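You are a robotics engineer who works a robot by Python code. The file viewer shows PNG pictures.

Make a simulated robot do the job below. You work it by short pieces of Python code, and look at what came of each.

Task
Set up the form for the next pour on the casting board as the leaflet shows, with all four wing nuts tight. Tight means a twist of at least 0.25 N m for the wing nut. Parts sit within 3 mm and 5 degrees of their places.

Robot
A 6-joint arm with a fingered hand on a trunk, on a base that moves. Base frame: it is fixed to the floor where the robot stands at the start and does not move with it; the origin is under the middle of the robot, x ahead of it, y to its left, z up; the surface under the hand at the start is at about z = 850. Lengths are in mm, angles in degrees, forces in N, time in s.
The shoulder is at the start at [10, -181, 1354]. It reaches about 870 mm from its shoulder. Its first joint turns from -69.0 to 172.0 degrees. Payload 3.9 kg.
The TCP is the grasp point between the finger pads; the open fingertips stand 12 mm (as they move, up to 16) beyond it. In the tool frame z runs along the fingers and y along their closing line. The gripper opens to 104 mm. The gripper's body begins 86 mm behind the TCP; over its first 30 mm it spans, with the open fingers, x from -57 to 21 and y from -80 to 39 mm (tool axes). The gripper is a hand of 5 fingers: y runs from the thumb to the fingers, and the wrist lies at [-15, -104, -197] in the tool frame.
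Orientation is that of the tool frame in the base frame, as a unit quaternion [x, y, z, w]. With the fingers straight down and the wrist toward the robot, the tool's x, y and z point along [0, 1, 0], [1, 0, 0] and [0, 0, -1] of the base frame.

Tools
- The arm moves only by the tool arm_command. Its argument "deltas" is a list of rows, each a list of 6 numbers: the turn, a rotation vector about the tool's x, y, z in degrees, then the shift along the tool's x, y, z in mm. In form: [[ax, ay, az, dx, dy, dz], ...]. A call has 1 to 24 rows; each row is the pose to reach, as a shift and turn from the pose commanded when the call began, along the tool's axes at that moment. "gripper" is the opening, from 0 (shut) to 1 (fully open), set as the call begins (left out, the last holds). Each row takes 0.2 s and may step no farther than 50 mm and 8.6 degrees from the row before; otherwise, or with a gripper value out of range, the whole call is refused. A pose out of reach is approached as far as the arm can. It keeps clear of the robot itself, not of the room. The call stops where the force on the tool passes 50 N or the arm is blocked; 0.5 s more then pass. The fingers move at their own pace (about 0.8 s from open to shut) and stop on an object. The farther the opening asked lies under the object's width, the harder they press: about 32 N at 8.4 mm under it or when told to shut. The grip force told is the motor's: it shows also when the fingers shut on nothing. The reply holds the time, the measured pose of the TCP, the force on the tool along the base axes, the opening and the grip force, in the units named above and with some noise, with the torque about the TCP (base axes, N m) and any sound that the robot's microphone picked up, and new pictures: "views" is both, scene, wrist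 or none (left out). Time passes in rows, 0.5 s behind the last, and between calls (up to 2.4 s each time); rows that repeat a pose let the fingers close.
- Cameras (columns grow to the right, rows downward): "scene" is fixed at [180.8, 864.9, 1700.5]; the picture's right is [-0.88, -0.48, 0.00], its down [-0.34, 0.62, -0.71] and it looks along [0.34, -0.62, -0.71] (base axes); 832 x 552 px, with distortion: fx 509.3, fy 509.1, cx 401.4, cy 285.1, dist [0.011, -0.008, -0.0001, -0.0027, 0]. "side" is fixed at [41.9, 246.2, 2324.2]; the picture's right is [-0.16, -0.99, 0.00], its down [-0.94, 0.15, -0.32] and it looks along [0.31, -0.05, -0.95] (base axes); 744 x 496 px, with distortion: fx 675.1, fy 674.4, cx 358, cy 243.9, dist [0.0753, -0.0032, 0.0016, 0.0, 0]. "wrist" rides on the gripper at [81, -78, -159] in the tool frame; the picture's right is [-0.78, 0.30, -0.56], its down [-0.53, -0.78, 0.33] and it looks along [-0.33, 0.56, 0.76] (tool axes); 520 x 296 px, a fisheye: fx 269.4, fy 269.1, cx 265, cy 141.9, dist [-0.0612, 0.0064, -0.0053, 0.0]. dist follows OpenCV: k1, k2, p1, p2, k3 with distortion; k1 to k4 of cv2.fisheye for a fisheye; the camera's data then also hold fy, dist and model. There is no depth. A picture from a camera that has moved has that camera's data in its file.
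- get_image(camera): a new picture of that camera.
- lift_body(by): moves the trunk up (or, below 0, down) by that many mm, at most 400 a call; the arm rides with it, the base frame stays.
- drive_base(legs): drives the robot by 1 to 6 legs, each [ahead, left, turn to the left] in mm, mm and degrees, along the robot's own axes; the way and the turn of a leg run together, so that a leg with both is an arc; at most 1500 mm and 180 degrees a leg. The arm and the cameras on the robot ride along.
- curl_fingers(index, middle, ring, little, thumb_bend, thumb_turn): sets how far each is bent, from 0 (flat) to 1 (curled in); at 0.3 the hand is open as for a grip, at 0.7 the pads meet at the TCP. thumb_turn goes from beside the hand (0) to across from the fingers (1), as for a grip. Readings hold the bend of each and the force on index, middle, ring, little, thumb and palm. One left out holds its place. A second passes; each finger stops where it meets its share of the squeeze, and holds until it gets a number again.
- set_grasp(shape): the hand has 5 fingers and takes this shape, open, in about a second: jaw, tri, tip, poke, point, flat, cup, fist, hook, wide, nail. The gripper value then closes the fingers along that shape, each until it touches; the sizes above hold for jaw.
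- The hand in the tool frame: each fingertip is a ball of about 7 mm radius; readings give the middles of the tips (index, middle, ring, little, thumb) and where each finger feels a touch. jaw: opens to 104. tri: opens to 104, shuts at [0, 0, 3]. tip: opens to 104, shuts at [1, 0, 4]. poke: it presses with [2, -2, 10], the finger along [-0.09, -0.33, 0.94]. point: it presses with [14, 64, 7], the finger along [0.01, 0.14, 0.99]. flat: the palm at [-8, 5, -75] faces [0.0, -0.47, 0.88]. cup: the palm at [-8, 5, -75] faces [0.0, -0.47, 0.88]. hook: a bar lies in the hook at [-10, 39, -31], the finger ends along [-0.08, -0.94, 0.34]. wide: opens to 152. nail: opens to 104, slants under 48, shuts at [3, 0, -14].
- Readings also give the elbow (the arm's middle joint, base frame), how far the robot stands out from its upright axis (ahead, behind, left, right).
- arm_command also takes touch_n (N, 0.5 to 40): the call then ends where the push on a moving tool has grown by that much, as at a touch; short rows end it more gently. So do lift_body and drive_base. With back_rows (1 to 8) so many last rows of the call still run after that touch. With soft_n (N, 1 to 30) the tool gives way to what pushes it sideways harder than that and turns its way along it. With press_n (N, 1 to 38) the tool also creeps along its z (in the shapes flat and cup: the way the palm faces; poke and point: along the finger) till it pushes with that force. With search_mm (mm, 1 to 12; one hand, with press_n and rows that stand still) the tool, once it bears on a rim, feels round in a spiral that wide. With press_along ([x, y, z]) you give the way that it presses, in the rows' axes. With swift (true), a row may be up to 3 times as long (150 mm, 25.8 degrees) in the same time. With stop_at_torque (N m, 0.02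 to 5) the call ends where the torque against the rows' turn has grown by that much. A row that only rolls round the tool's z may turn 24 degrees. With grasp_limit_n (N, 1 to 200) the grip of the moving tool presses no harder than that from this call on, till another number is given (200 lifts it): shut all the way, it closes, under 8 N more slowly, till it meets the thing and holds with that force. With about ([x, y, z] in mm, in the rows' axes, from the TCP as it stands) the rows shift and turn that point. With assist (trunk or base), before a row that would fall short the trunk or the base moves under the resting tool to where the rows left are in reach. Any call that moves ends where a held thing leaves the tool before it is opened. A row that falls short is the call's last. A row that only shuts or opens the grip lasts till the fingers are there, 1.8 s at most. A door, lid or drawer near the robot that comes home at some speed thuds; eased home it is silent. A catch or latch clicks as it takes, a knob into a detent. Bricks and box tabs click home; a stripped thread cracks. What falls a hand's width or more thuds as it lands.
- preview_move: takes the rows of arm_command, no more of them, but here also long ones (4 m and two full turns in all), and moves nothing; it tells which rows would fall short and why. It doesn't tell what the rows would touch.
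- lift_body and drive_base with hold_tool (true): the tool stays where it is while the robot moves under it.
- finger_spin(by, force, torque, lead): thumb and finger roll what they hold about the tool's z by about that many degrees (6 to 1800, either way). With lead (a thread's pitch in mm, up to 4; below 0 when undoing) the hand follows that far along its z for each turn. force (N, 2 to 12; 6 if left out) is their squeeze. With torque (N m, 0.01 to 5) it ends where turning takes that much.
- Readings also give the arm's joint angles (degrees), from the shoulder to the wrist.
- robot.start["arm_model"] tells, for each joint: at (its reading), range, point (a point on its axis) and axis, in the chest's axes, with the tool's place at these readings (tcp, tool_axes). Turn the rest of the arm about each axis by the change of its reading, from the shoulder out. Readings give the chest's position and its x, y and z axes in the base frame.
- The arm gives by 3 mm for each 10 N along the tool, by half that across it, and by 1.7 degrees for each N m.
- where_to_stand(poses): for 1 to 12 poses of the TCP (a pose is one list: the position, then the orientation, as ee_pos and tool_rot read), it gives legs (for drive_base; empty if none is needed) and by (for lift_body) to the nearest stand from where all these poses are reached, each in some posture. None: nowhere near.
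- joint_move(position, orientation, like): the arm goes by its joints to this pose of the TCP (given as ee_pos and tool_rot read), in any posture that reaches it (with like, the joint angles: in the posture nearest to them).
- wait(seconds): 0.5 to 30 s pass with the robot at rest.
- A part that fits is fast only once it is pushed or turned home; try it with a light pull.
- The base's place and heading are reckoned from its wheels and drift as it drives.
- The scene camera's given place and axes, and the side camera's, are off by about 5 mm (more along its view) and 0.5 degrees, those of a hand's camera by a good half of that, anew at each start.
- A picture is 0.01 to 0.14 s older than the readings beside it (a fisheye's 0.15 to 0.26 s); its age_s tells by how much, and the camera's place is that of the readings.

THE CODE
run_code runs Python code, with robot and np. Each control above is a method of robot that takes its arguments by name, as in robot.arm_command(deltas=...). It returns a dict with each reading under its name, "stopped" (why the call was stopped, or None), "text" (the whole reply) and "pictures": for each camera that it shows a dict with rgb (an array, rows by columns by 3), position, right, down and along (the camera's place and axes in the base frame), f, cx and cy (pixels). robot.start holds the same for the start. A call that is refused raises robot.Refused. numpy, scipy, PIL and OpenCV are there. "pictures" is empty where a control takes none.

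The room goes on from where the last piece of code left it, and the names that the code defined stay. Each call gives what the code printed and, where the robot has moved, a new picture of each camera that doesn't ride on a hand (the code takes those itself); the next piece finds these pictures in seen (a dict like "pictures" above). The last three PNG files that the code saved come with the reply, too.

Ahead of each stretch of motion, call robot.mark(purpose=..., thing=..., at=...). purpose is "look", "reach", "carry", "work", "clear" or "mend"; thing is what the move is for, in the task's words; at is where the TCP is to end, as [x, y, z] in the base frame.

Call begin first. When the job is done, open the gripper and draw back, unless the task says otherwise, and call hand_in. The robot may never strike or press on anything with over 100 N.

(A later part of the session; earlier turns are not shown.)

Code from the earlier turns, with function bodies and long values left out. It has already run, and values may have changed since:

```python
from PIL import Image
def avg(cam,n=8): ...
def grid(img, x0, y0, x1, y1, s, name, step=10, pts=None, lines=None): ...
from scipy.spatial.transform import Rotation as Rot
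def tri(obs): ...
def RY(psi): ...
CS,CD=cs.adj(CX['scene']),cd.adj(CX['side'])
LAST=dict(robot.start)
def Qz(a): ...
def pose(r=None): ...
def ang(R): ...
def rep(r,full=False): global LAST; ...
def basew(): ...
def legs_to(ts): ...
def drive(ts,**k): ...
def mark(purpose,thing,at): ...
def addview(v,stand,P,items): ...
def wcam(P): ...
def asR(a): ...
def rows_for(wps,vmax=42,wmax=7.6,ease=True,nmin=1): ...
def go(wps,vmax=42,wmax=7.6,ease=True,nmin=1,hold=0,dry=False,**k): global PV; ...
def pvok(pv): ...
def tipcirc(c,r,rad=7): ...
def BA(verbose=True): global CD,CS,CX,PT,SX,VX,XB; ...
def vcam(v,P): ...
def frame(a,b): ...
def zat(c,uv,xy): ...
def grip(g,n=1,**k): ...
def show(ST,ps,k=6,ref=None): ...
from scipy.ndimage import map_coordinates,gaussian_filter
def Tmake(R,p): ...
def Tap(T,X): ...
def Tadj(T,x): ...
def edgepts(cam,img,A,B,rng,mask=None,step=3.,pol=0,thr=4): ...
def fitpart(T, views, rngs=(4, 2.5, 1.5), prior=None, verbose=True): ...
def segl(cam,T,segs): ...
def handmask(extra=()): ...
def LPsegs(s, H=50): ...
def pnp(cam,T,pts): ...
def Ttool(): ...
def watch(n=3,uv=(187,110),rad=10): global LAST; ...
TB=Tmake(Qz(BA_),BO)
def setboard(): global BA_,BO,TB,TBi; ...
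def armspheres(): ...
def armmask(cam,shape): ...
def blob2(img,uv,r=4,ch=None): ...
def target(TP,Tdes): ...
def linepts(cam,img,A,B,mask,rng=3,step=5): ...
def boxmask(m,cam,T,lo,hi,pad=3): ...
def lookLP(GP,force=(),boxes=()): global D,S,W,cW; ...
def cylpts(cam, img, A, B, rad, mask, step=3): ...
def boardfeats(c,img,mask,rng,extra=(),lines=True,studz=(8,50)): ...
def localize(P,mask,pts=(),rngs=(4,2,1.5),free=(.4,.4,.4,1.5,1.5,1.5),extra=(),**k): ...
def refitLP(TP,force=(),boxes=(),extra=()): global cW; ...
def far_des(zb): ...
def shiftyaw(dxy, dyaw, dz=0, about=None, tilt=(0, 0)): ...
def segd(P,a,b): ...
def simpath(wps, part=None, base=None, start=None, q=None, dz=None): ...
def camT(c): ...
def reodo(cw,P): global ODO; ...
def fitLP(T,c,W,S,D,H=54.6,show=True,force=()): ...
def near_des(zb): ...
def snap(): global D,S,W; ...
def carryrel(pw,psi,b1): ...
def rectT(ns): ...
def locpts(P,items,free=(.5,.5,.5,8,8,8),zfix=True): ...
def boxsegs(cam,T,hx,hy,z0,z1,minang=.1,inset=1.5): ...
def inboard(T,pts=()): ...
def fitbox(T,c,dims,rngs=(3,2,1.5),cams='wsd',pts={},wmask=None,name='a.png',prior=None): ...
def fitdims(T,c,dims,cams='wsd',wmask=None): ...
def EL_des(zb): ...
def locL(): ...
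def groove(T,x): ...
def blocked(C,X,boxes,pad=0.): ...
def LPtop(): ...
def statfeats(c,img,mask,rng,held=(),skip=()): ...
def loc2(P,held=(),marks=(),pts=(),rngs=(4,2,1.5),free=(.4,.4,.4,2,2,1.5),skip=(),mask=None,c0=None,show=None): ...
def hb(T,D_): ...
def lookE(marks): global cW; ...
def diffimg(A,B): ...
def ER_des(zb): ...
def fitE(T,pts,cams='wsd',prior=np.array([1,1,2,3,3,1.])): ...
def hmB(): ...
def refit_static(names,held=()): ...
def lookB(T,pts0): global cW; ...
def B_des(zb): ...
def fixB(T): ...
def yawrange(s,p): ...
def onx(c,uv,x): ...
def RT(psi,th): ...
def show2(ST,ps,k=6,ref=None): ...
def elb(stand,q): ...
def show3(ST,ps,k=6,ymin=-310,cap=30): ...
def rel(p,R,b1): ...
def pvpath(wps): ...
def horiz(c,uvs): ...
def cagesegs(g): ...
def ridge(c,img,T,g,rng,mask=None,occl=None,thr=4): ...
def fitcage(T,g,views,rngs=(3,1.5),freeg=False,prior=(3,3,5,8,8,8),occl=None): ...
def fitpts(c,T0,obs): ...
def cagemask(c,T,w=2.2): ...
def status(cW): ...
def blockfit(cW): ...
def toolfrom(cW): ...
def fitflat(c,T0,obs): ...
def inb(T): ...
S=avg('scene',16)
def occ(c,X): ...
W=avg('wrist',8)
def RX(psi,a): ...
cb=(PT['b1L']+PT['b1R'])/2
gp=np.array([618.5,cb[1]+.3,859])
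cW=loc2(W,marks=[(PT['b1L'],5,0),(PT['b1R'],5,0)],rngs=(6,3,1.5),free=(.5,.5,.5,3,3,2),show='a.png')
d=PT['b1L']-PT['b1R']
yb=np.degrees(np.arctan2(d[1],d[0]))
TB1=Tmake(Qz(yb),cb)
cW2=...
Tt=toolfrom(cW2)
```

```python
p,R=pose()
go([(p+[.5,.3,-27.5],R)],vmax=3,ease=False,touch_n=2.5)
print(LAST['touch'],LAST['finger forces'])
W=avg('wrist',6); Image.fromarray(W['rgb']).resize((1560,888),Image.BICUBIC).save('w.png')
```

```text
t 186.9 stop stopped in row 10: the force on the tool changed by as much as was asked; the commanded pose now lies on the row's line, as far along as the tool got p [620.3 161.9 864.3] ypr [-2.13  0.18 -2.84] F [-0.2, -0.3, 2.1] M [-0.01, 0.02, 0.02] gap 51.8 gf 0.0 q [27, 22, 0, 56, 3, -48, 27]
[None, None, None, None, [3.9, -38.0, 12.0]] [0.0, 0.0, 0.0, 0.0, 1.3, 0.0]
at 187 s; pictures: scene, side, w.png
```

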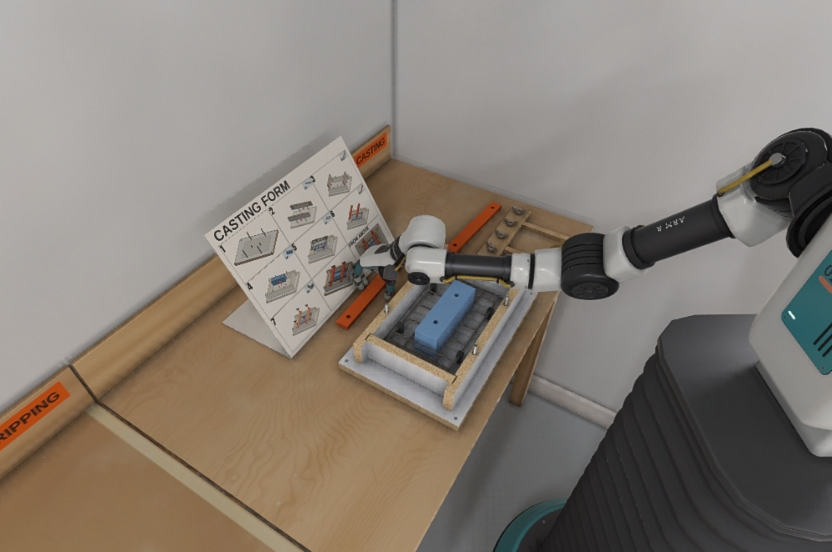

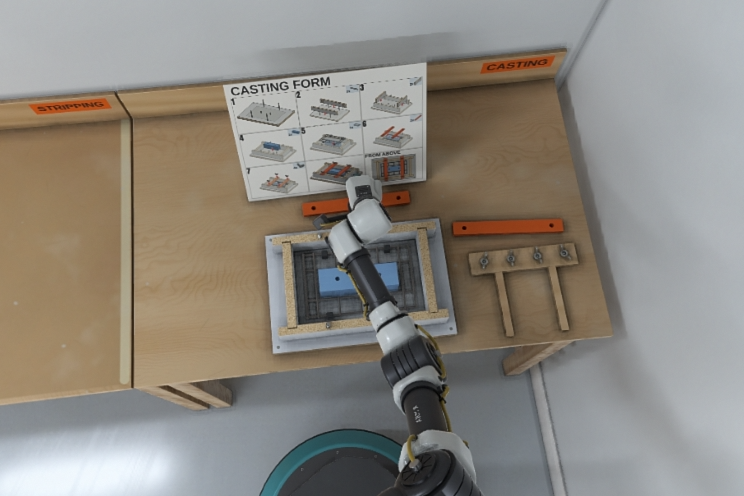

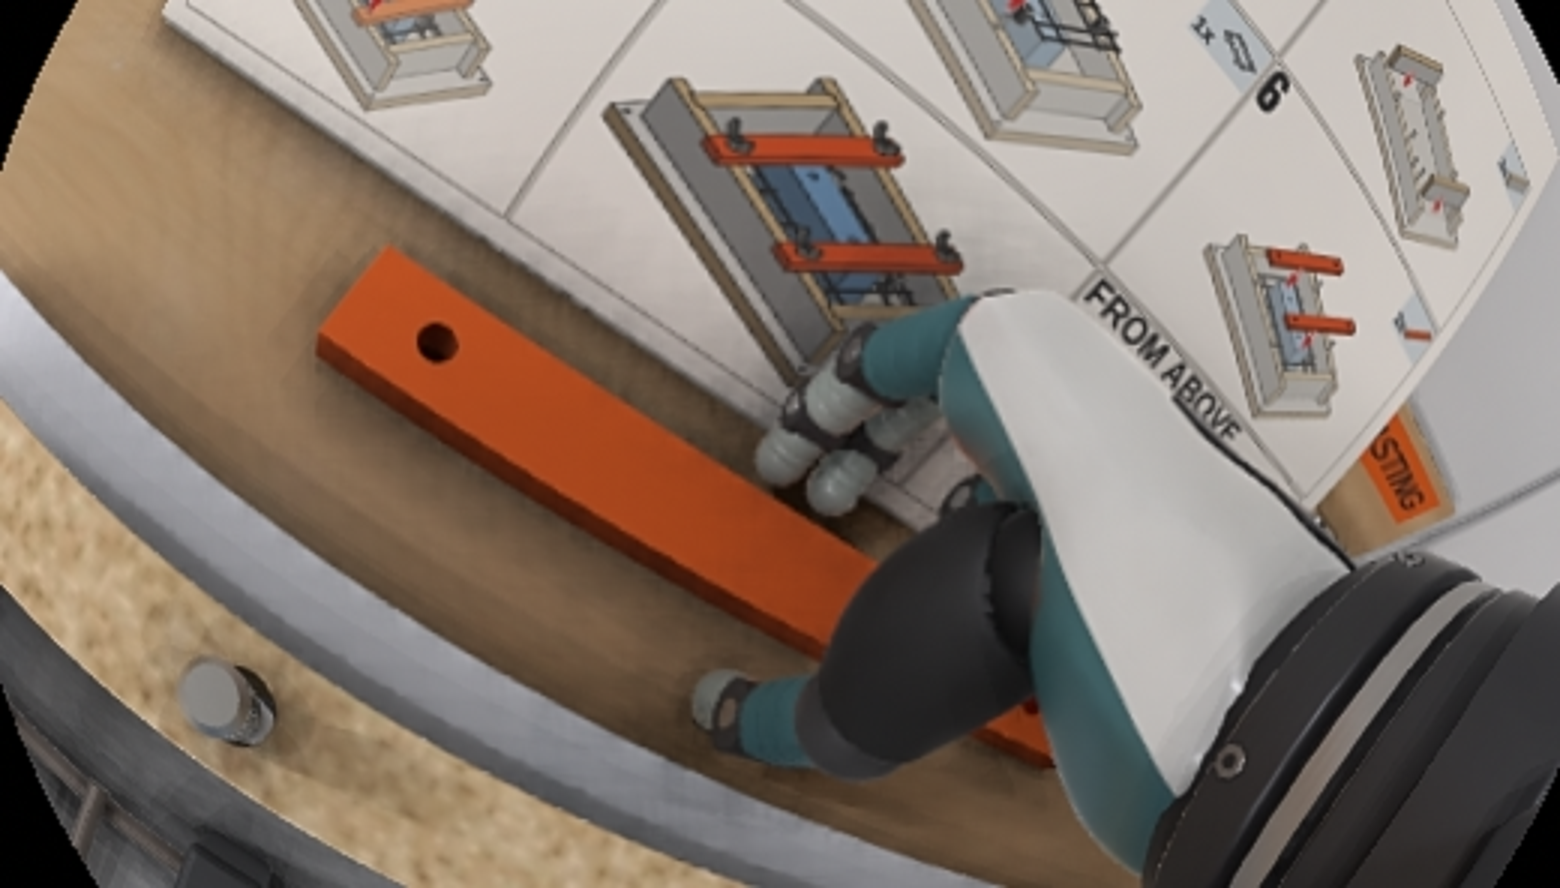

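```python
rep(robot.arm_command(deltas=[[0,0,0,0,0,0],[.8,0,0,0,0,0],[1.6,0,0,0,0,0],[2.2,0,0,0,0,0],[2.2,0,0,0,0,0]],about=[0,-31,12],gripper=38/104,press_n=2))
print(LAST['fingertips'],LAST['touch'],LAST['finger forces'])
W=avg('wrist',6); Image.fromarray(W['rgb']).resize((1560,888),Image.BICUBIC).save('w.png')
```

```text
t 189.0 stop None p [619.6 161.3 861.8] ypr [-1.97  0.06 -1.05] F [0.2, -0.5, 2.1] M [0.02, 0.08, -0.01] gap 38.6 gf 0.0 q [29, 22, 0, 54, 4, -49, 25]
[[9.2, 26.0, 3.8], [-9.0, 26.8, 3.7], [-24.6, -6.6, -54.9], [-37.6, -8.0, -62.2], [-0.3, -28.4, 2.9]] [None, None, None, None, [4.4, -30.1, 12.0]] [0.0, 0.0, 0.0, 0.1, 2.6, 0.0]
at 189 s; pictures: scene, side, w.png
```

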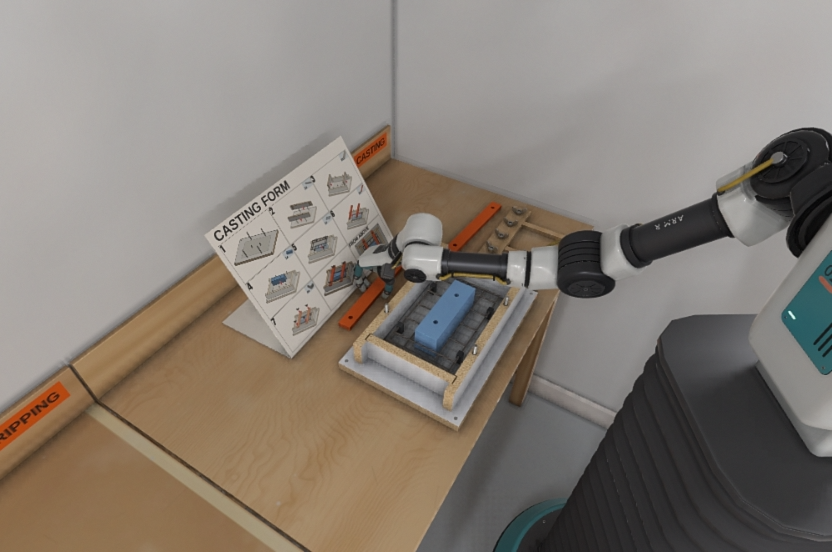

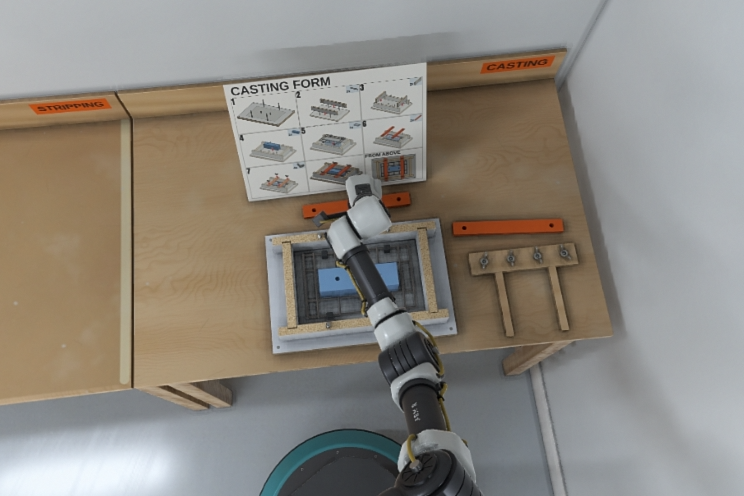

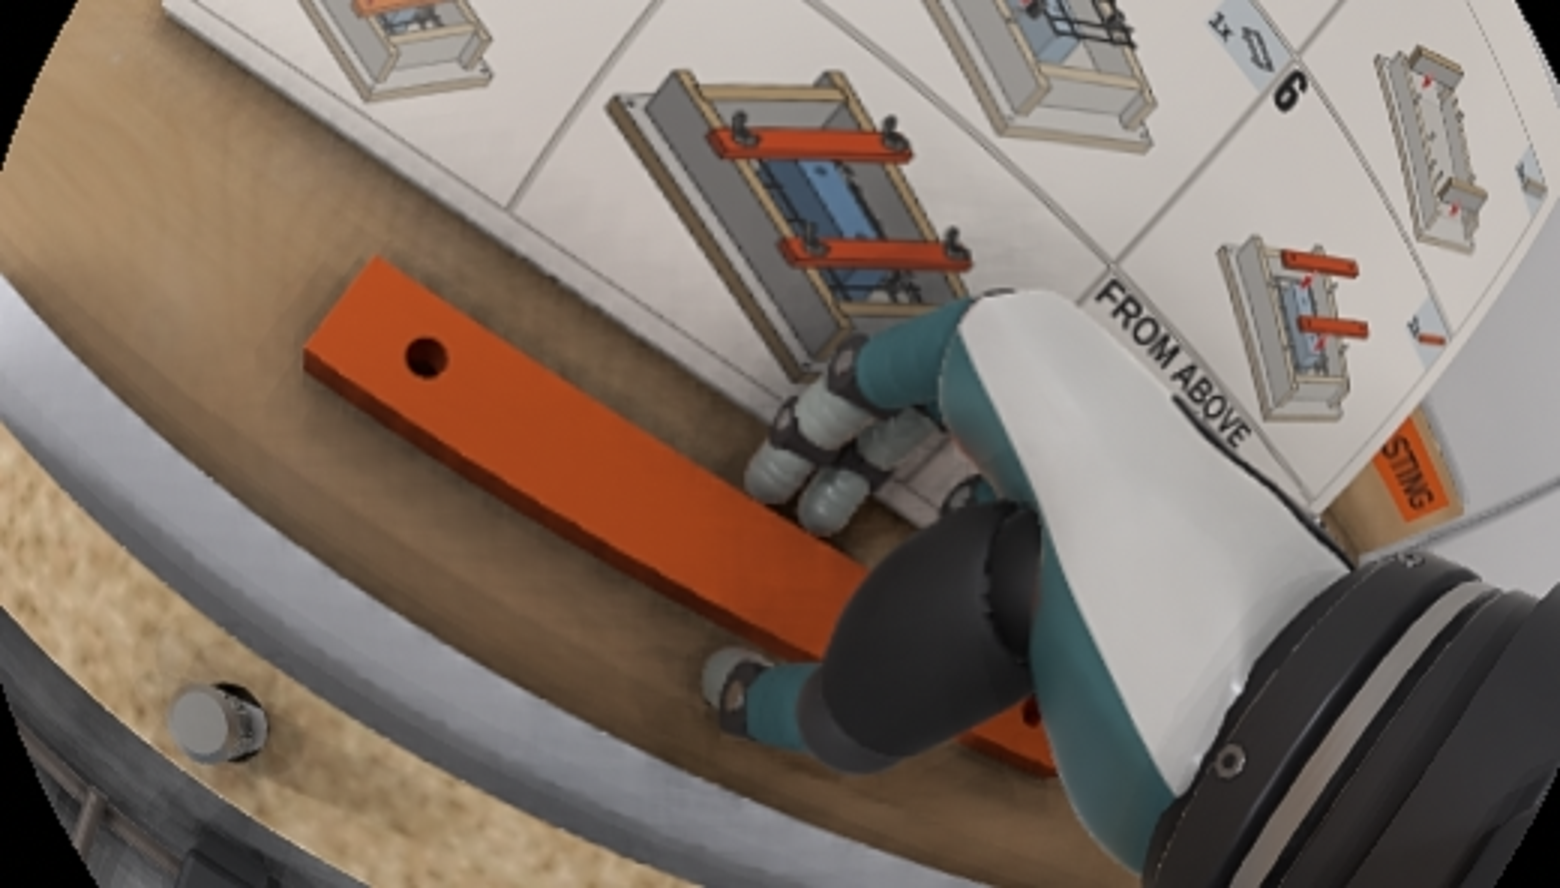

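```python
grip(0,2,grasp_limit_n=15); print(LAST['touch'])
W=avg('wrist',6); Image.fromarray(W['rgb']).resize((1560,888),Image.BICUBIC).save('w.png')
p,R=pose()
wp=[((p[0]-2,p[1],890),R),((600,166,945),RX(2,-1)),((545,205,972),RX(35,-1)),((440,259,968),RX(87,-1))]
simpath(wp)
```

```text
t 190.3 stop None p [618.5 161.6 862.8] ypr [-1.97  0.14 -0.98] F [-1.1, 0.7, 3.3] M [0.04, 0.09, 0.0] gap 24.0 gf 15.3 q [29, 22, 0, 54, 4, -49, 25]
[[9.0, 16.2, 3.6], [-8.7, 17.7, 3.9], [-24.8, -7.1, -59.6], [-36.3, -6.8, -64.9], [-0.7, -23.0, 3.3]] [7.2, 6.9, 0.0, 0.0, 17.7, 0.1]
[[9.4, 13.4, 4.0], [-9.0, 12.6, 4.2], None, None, [1.5, -18.4, 4.4]]
[617. 162. 876.] -2 True [27, 24, 0, 58, 6, -52, 25] m 47 elbow [ 200.  126. 1097.] part-link -1
[616. 162. 890.] -2 True [27, 24, 0, 61, 7, -55, 25] m 47 elbow [ 198.  121. 1096.] part-link -1
[608. 164. 918.] 0 True [24, 26, 0, 69, 9, -61, 24] m 49 elbow [ 192.  107. 1094.] part-link -1
[600. 166. 945.] 2 True [23, 28, 0, 77, 12, -66, 23] m 49 elbow [ 189.   94. 1094.] part-link -1
[572. 186. 958.] 18 True [18, 32, 0, 86, 25, -67, 10] m 48 elbow [ 176.   65. 1094.] part-link -1
[545. 205. 972.] 35 True [15, 36, 0, 93, 38, -70, -3] m 45 elbow [ 171.   42. 1100.] part-link -1
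[492. 232. 970.] 61 True [12, 39, 0, 99, 57, -74, -25] m 41 elbow [ 164.   19. 1107.] part-link -1
[440. 259. 968.] 87 True [13, 38, 0, 101, 68, -85, -46] m 30 elbow [ 165.   27. 1102.] part-link -1
at 190 s; pictures: scene, side, w.png
```

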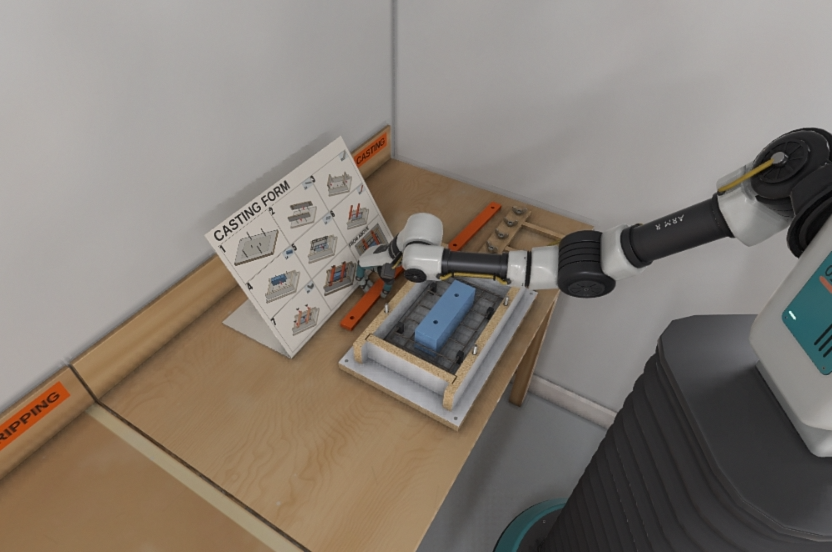

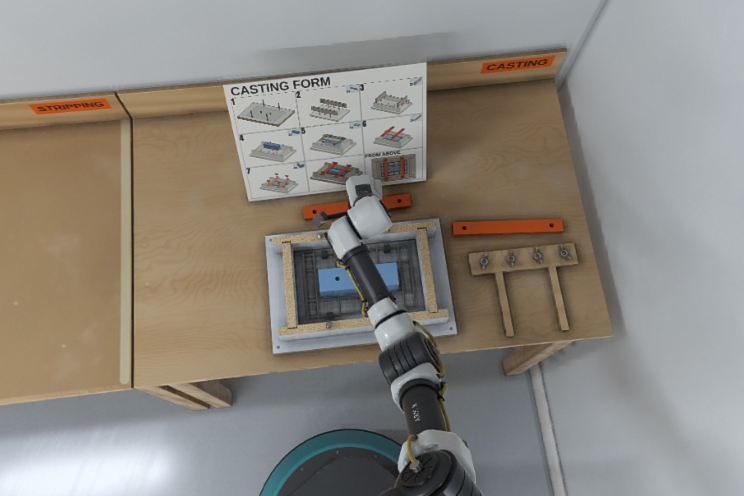

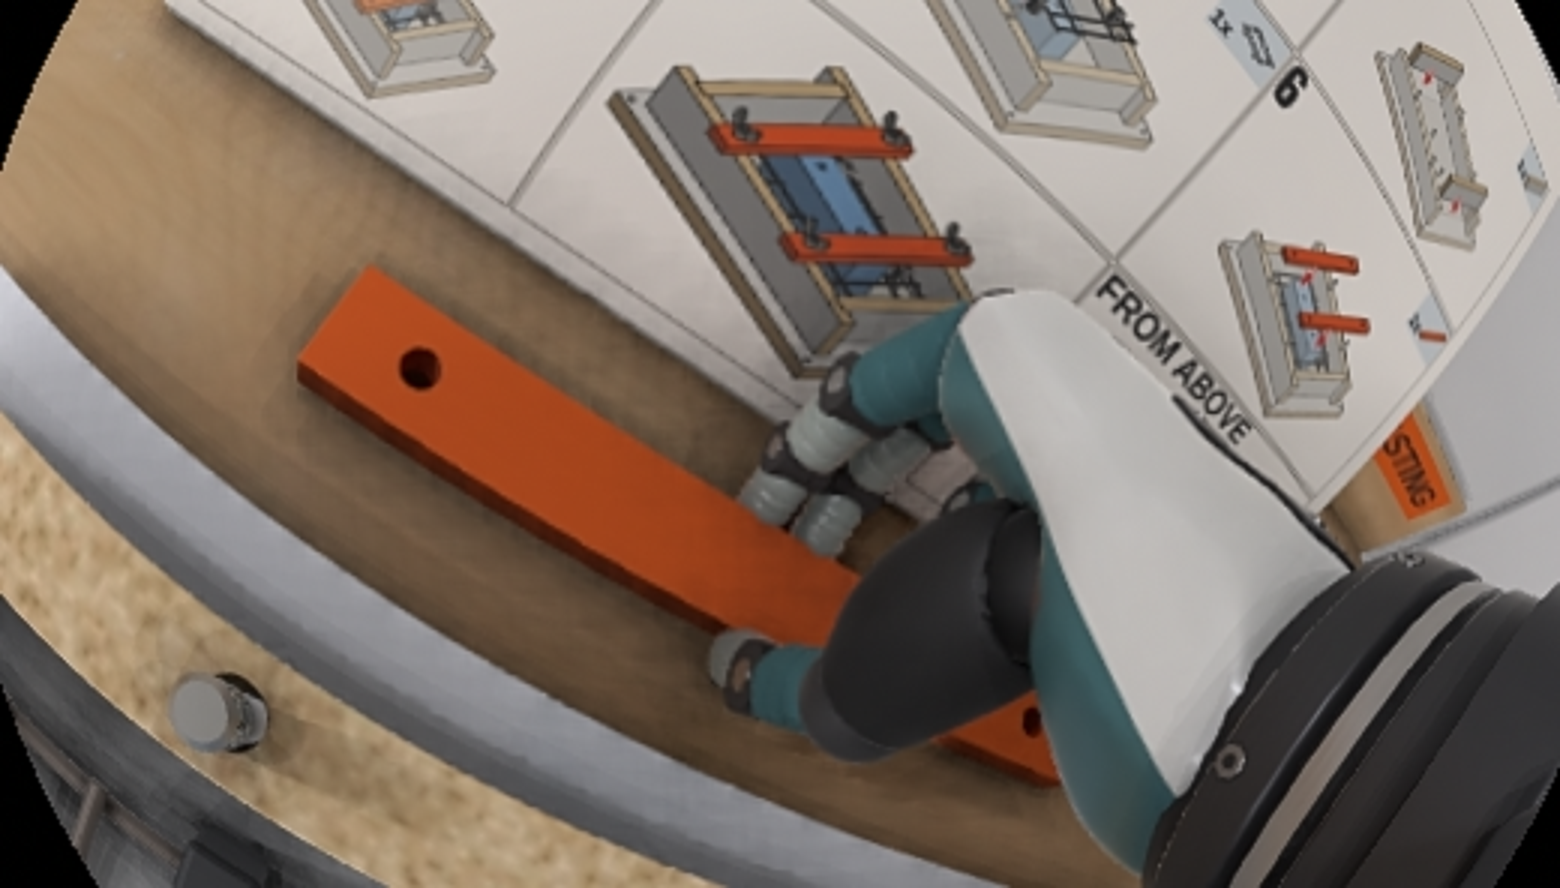

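```python
mark('carry','orange bar',(436,260,932))
h0=blob2(W['rgb'],(140,123),9,0); h1=blob2(W['rgb'],(343.7,240),5,0)
go([((p[0]-1.5,p[1],888),R)],vmax=9,hold=1)
W=avg('wrist',4); k0=blob2(W['rgb'],h0,9,0); k1=blob2(W['rgb'],h1,5,0); print(h0,k0,h1,k1,LAST['touch'],LAST['finger forces'])
if np.linalg.norm(k0-h0)<4 and LAST['grasp_force']>10:
    go([((606,165,962),RX(0,-1)),((548,203,980),RX(35,-1)),((437,262,972),RX(87,-1))],vmax=34,wmax=7,hold=3)
    snap(); print(LAST['touch'],LAST['mean force'])
Image.fromarray(W['rgb']).resize((1560,888),Image.BICUBIC).save('w.png')
```

```text
t 191.8 stop None p [618.8 161.4 885.3] ypr [-2.13  0.14 -0.98] F [0.2, 0.1, -1.0] M [0.0, 0.02, 0.01] gap 23.0 gf 14.8 q [27, 23, 0, 60, 5, -54, 26]
[139.48 122.53] [138.43 123.69] [343.68 239.85] [345.2  238.38] [[9.7, 13.5, 3.8], [-9.3, 13.3, 3.5], None, None, [-0.3, -16.5, 3.8]] [7.4, 7.4, 0.0, 0.1, 14.8, 0.0]
t 195.8 stop None p [435.1 260.3 974.3] ypr [87.32  0.92  0.2 ] F [-1.2, 0.3, 0.3] M [0.04, -0.01, -0.01] gap 23.0 gf 15.2 q [13, 36, 0, 103, 66, -87, -44]
[[9.1, 12.7, 3.6], [-9.4, 13.1, 4.0], None, None, [0.1, -16.4, 3.2]] [-0.21, 0.31, -0.82]
at 196 s; pictures: scene, side, w.png
```

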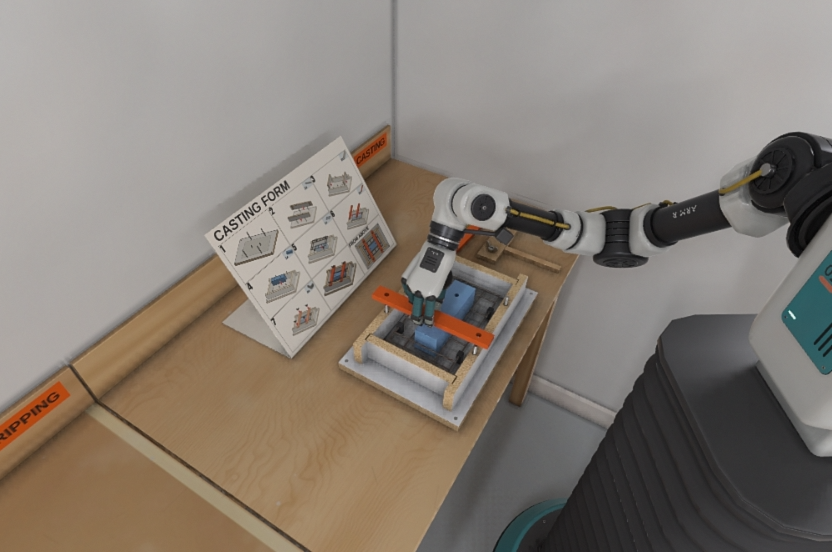

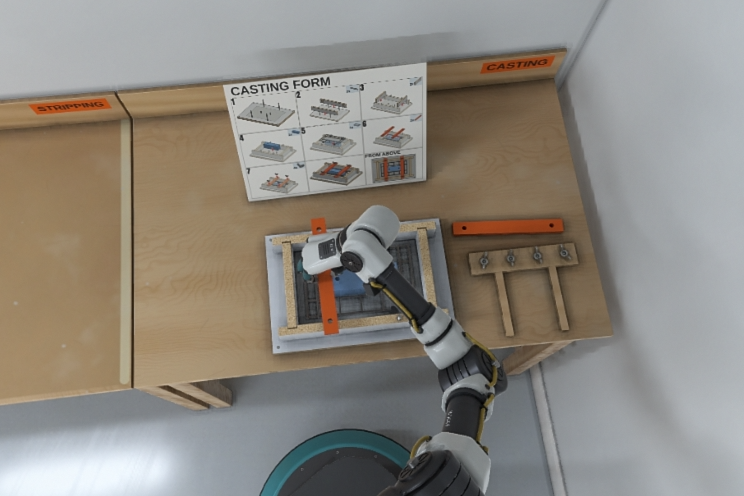

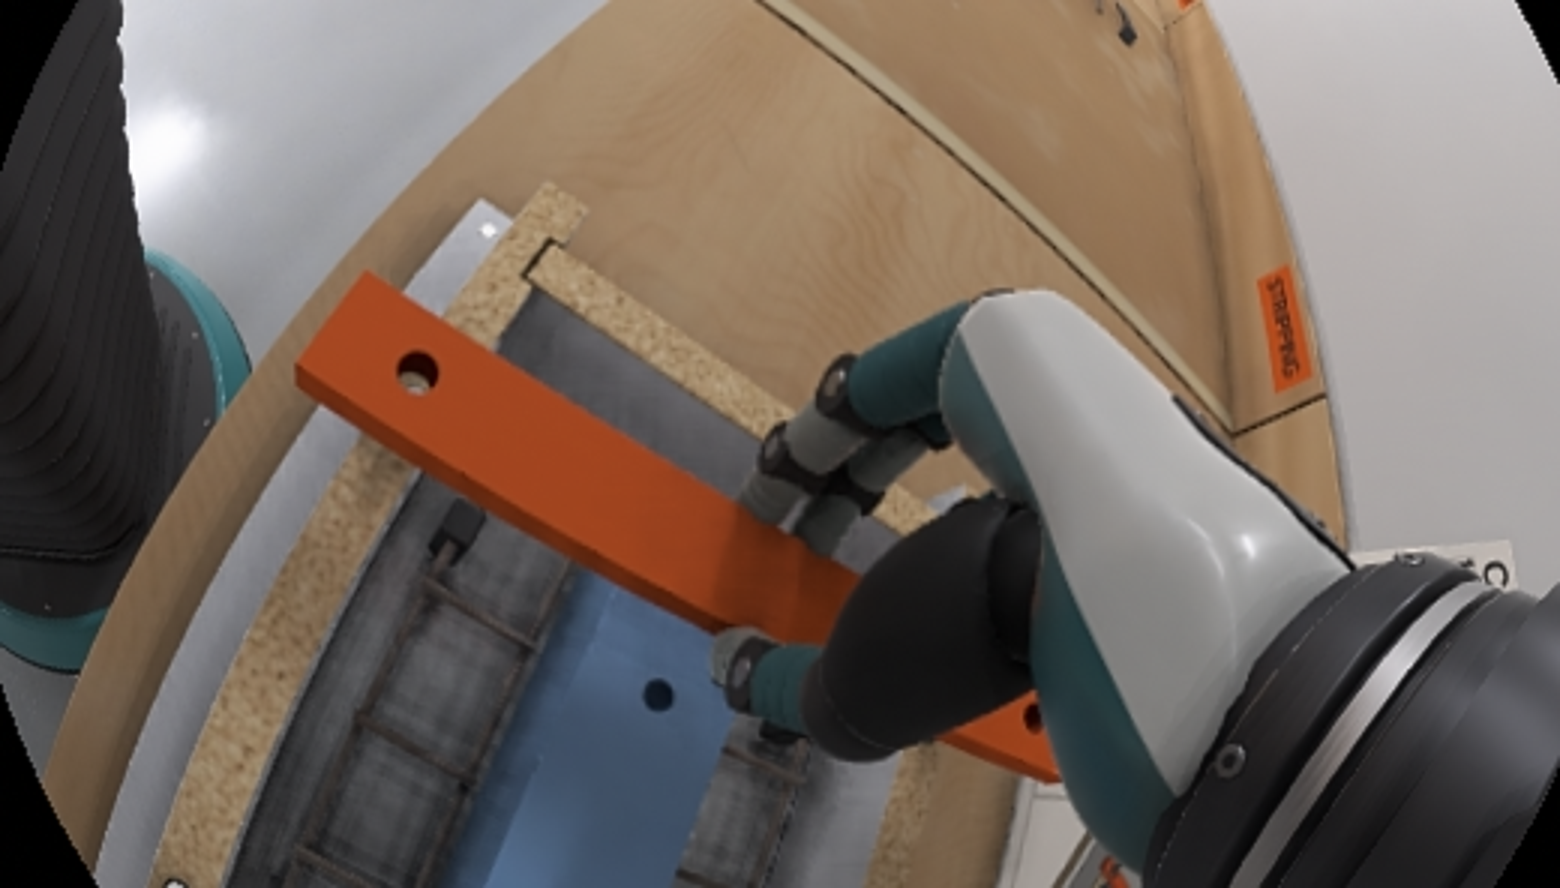

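```python
S=avg('scene',12); D=avg('side',12)
def barholes(g):
    out=[]
    for us,ud in g:
        a=blob2(S['rgb'],us,4,0); b=blob2(D['rgb'],ud,3.6,0); X,res=tri([(CS,a),(CD,b)]); out.append(X); print(a.round(1),b.round(1),Tap(TBi,X).round(1),np.round(res,2).tolist())
    return np.array(out)
H=barholes([((385.5,295),(318.5,229)),((477.5,336),(330,320.5))])
print({k:Tap(TBi,PT[k]).round(1) for k in ['sFL','sNL','sFR','sNR']}, np.linalg.norm(H[0]-H[1]))
grid(S['rgb'],365,280,505,365,9,'a.png',pts=CS.proj(np.array([PT['sFL'],PT['sNL'],H[0],H[1]])))
grid(D['rgb'],295,210,355,342,8,'b.png',pts=CD.proj(np.array([PT['sFL'],PT['sNL'],H[0],H[1]])))
```

```text
[386.3 294.1] [318.2 228.3] [ 99.6  74.8 105. ] [[-0.24, -0.13], [0.07, 0.24]]
[478.2 334.5] [329.5 320.3] [-99.8  69.7 102.3] [[-0.05, -0.03], [0.01, 0.05]]
{'sFL': array([100. ,  75.1,  75.1]), 'sNL': array([-99.7,  75. ,  75.1]), 'sFR': array([ 99.8, -75.1,  75.1]), 'sNR': array([-99.6, -75. ,  75.1])} 199.475970254918
at 196 s; pictures: a.png, b.png
```

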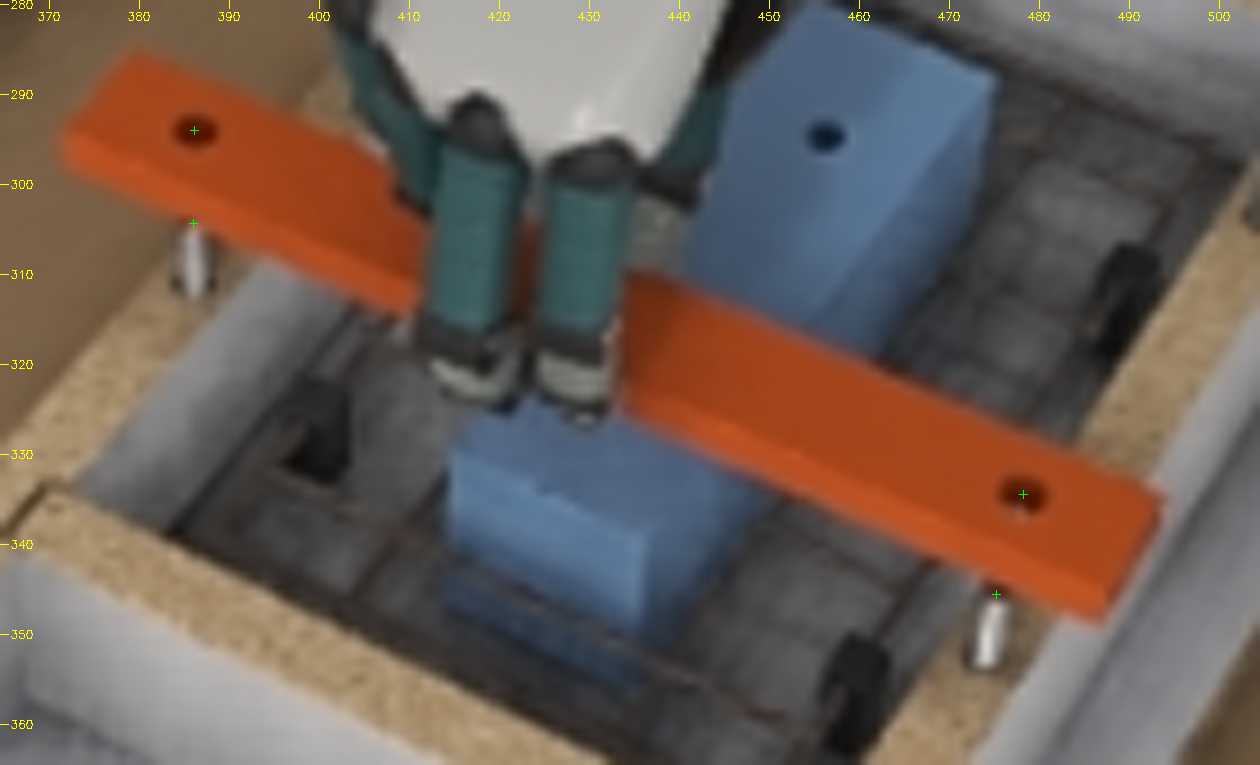

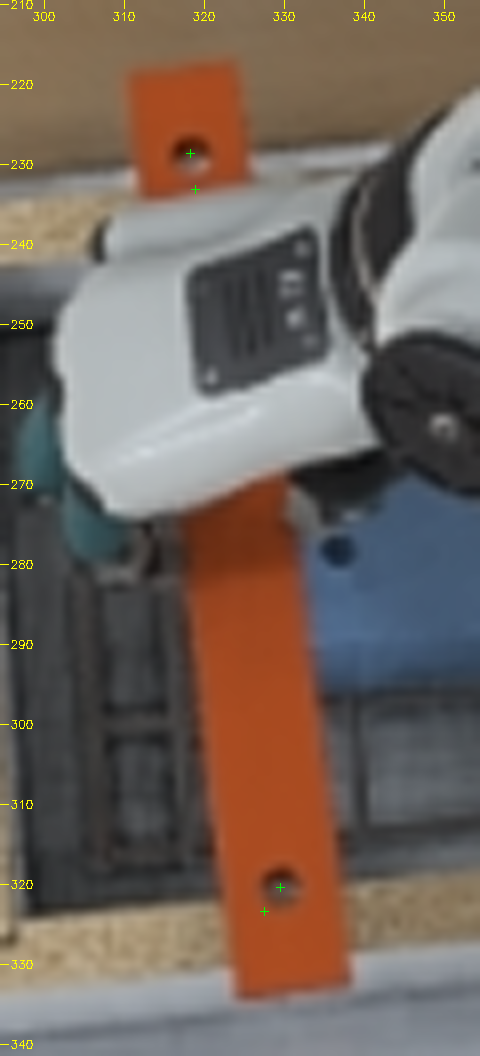

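```python
def blob3(img,uv,r):
    f=img.astype(float); u,v=uv
    Y,X=np.mgrid[-r-2:r+2.01:.25,-r-2:r+2.01:.25]; d=np.hypot(X,Y)
    for it in range(5):
        w=np.stack([map_coordinates(f[...,k],[Y+v,X+u],order=1) for k in range(3)],-1)
        bg=np.median(w[(d>r-0.7)&(d<r+0.7)],0); a=w[...,0]-w[...,1]; k=((bg[0]-bg[1])-a)/((bg[0]-bg[1])-np.percentile(a[d<r],5))
        ww=np.clip((k-.35)/.2,0,1)*(d<r); u+=(ww*X).sum()/ww.sum(); v+=(ww*Y).sum()/ww.sum()
    return np.array([u,v])
BD=(125,15,-12,0)
def barmeas(Tg,wr=(9.5,5),show=True):
    # Tg: guess of the bar (origin at top centre, x toward the hole nearest the wrist camera)
    HP=np.array([[99.8,0,0],[-99.8,0,0.]])
    c=loc2(W,held=[hb(Tg,BD)],marks=[],rngs=(6,3,1.5),free=(.4,.4,.4,3,3,2))
    pts={'w':[],'s':[],'d':[]}
    for X,r in zip(HP,wr):
        if r: pts['w'].append((X,blob3(W['rgb'],c.proj(Tap(Tg,X)) if WH is None else WH[0 if X[0]>0 else 1],r),.25 if X[0]>0 else .5))
        for nm,cam,img,rr in [('s',CS,S['rgb'],4),('d',CD,D['rgb'],4)]:
            u=cam.proj(Tap(Tg,X))
            if not armmask(cam,img.shape)[int(u[1]),int(u[0])] or True:
                b=blob3(img,u,rr)
                if np.isfinite(b).all() and np.linalg.norm(b-u)<2.5: pts[nm].append((X,b,.15))
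    T=fitbox(Tg,c,BD,rngs=(3,1.5),cams='wsd',pts=pts)
    print('holes in board',Tap(TBi@T,HP).round(2).tolist(),'roll',Rot.from_matrix((TBi@T)[:3,:3]).as_euler('ZYX',degrees=True).round(2))
    for i in range(2):
        o=[(cam,p[1]) for nm,cam in (('s',CS),('d',CD)) for p in pts[nm] if p[0][0]==HP[i][0]]
        if len(o)==2: print(' tri',Tap(TBi,tri(o)[0]).round(2))
    return T,c
d=H[1]-H[0]; ex=d/np.linalg.norm(d); ey=np.cross([0,0,1],ex); ey/=np.linalg.norm(ey)
Tg=Tmake(np.c_[ex,ey,np.cross(ex,ey)],H.mean(0))
WH=[(139,124),(345,238.5)]
Tbar,cW=barmeas(Tg)
grid(W['rgb'],0,0,520,296,3,'a.png',step=20,lines=[cW.proj(Tap(Tbar,np.linspace(a,b,12))) for a,b in boxsegs(cW,Tbar,*BD)])
```

```text
loc n 191 adj [-0.08 -0.15 -0.01 -1.69  4.55 -0.8 ] med 0.28 pts []
fit n 311 med 0.5 sd [0.24 0.08 0.04 0.08 0.06 0.12]
[array([-0.04, -0.51]), array([-13.43,   2.7 ])]
[array([ 0.15, -0.1 ]), array([-0.21,  0.01])]
[array([-0.17, -0.15]), array([-0.41, -1.83])]
holes in board [[-100.07, 69.82, 102.17], [99.45, 74.63, 104.69]] roll [-178.62    0.72    1.36]
 tri [-99.98  69.53 101.32]
 tri [ 97.16  74.49 104.6 ]
at 196 s; pictures: a.png
```

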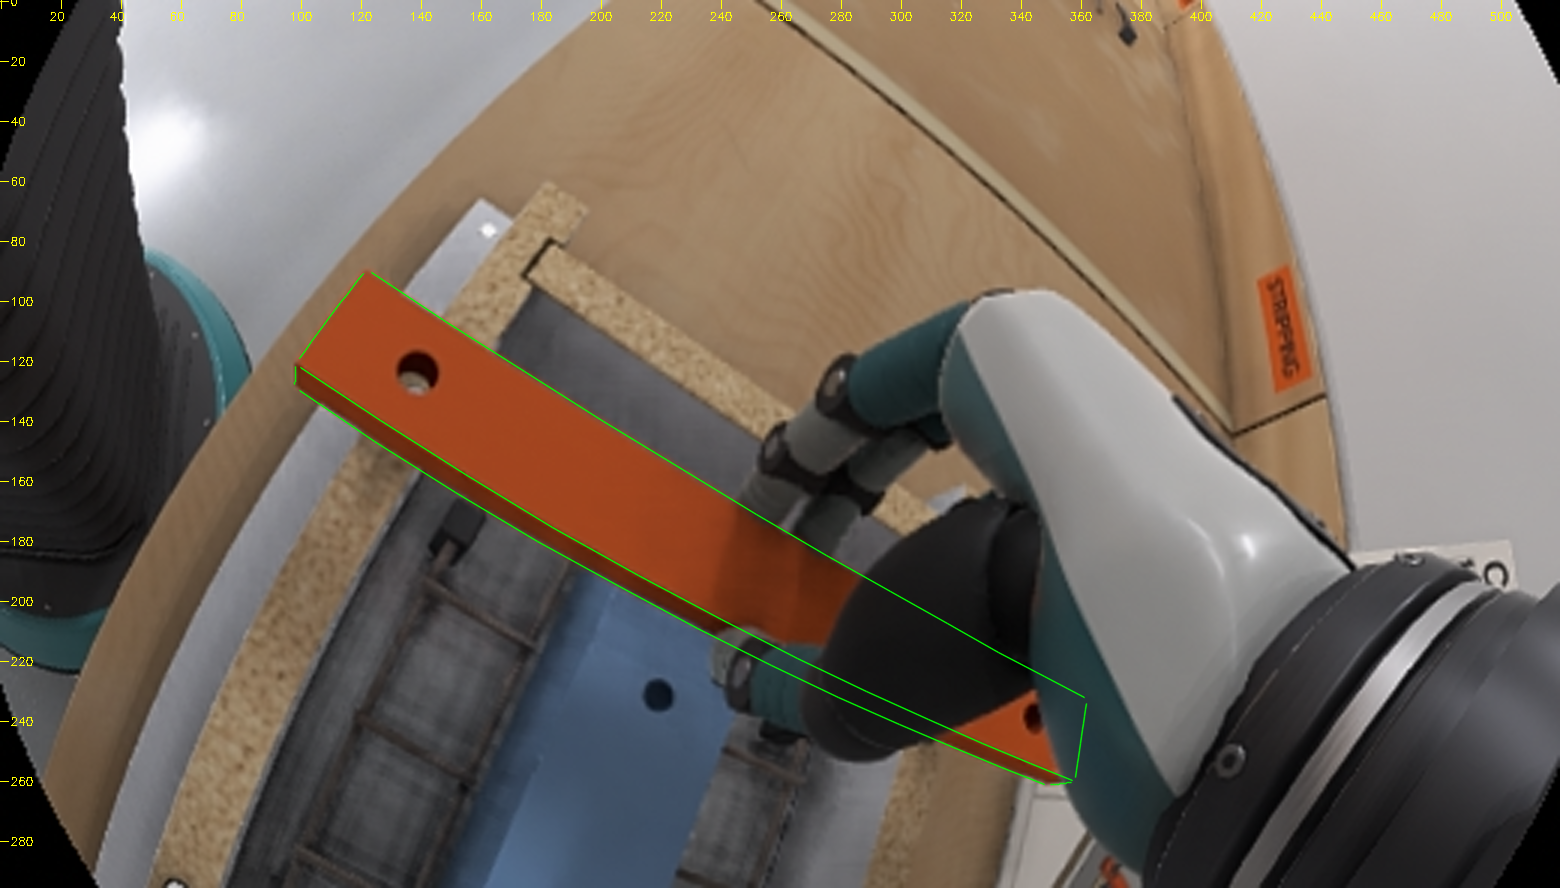

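```python
def bardes(y,z,pitch=0.3): return TB@Tmake(Rot.from_euler('ZYX',[180,pitch,0],degrees=True).as_matrix(),[.1,y,z])
def corr(Tnow,Tdes):
    M=Tdes@np.linalg.inv(Tnow); Tn_=M@toolfrom(cW); p,R=pose(); return p+(Tn_[:3,3]-toolfrom(cW)[:3,3]),M[:3,:3]@R
Td=bardes(75.05,92)
go([corr(Tbar,Td)],vmax=5,hold=3,touch_n=4)
W=avg('wrist',8);S=avg('scene',12); D=avg('side',12)
Tbar,cW=barmeas(Td,wr=(9.5,0))
grid(W['rgb'],90,80,200,170,10,'a.png',pts=cW.proj(np.array([PT['sNL'],Tap(Tbar,np.array([99.8,0,0])),Tap(Tbar,np.array([99.8,0,-12]))])))
grid(D['rgb'],295,210,355,342,8,'b.png',pts=CD.proj(np.array([PT['sFL'],PT['sNL']])))
```

```text
t 197.4 stop None p [436.4 264.4 961.6] ypr [85.83  2.2   0.48] F [0.2, -0.3, -0.9] M [-0.01, 0.01, 0.0] gap 22.9 gf 15.3 q [12, 35, 0, 102, 66, -84, -44]
loc n 190 adj [-0.08 -0.13 -0.03 -2.44  3.61 -2.08] med 0.29 pts []
fit n 307 med 0.41 sd [0.24 0.08 0.04 0.08 0.05 0.12]
[array([ 0.02, -0.38])]
[array([-0.14,  0.03]), array([-0.23, -0.11])]
[array([-0.1 , -0.19]), array([-0.13, -1.63])]
holes in board [[-97.73, 73.55, 92.47], [101.85, 76.18, 91.7]] roll [-179.24   -0.22   -0.39]
 tri [-98.04  73.38  92.49]
 tri [99.55 76.5  91.95]
at 197 s; pictures: scene, side, a.png, b.png
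```

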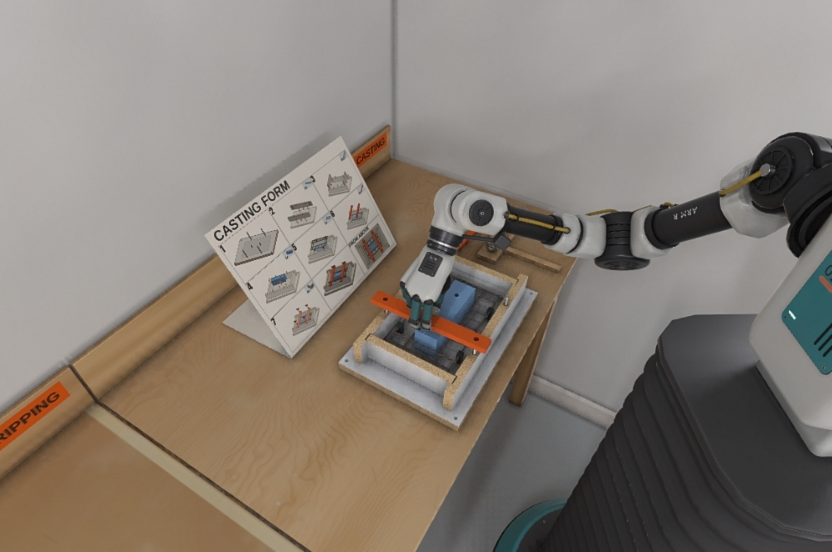

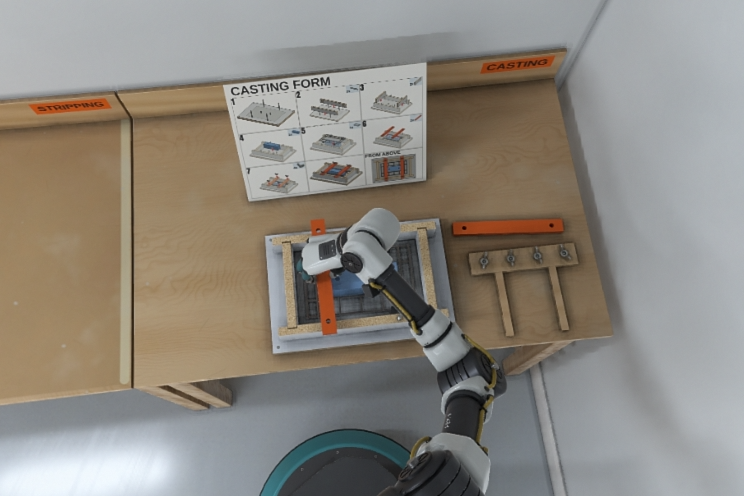

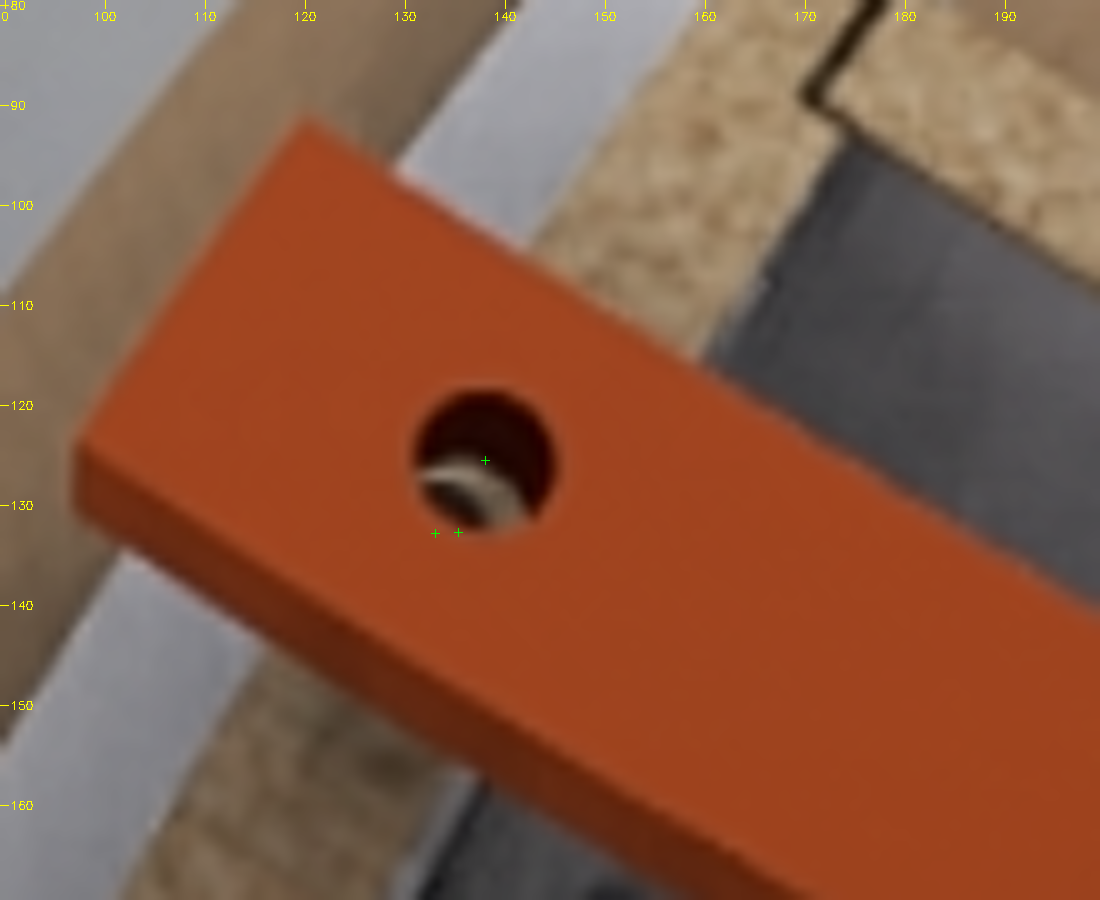

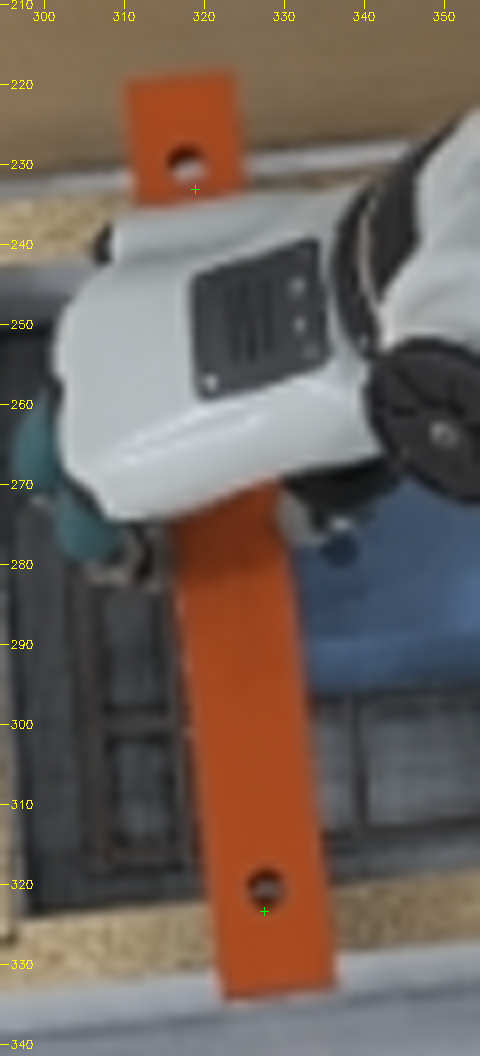

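```python
WH=[(138,125.5),(345,238.5)]
go([shiftyaw((-1.9,.2),-.8,-2.5,about=(2,75,0))],vmax=1.6,ease=False,hold=3,touch_n=4)
W=avg('wrist',8);S=avg('scene',12); D=avg('side',12)
Tbar,cW=barmeas(bardes(75,89.5,0),wr=(9.5,0))
grid(W['rgb'],110,100,170,150,12,'a.png',pts=cW.proj(np.array([PT['sNL'],Tap(Tbar,np.array([99.8,0,0])),Tap(Tbar,np.array([99.8,0,-12]))])))
```

```text
t 198.6 stop None p [433.  264.5 959.4] ypr [85.14  2.43  0.46] F [0.2, -1.2, -0.3] M [-0.02, 0.08, -0.01] gap 23.5 gf 15.4 q [11, 35, 0, 102, 66, -84, -44]
loc n 221 adj [-0.12 -0.2   0.04 -2.85  3.14 -2.06] med 0.44 pts []
fit n 308 med 0.42 sd [0.23 0.08 0.04 0.08 0.06 0.12]
[array([ 0.02, -0.43])]
[array([-0.02,  0.04]), array([-0.49, -0.14])]
[array([-0.11, -0.14]), array([-0.11, -1.03])]
holes in board [[-100.69, 76.44, 90.72], [98.9, 74.34, 90.01]] roll [179.4   -0.2    0.03]
 tri [-100.81   76.25   90.59]
 tri [97.06 74.43 90.31]
at 199 s; pictures: scene, side, a.png
```

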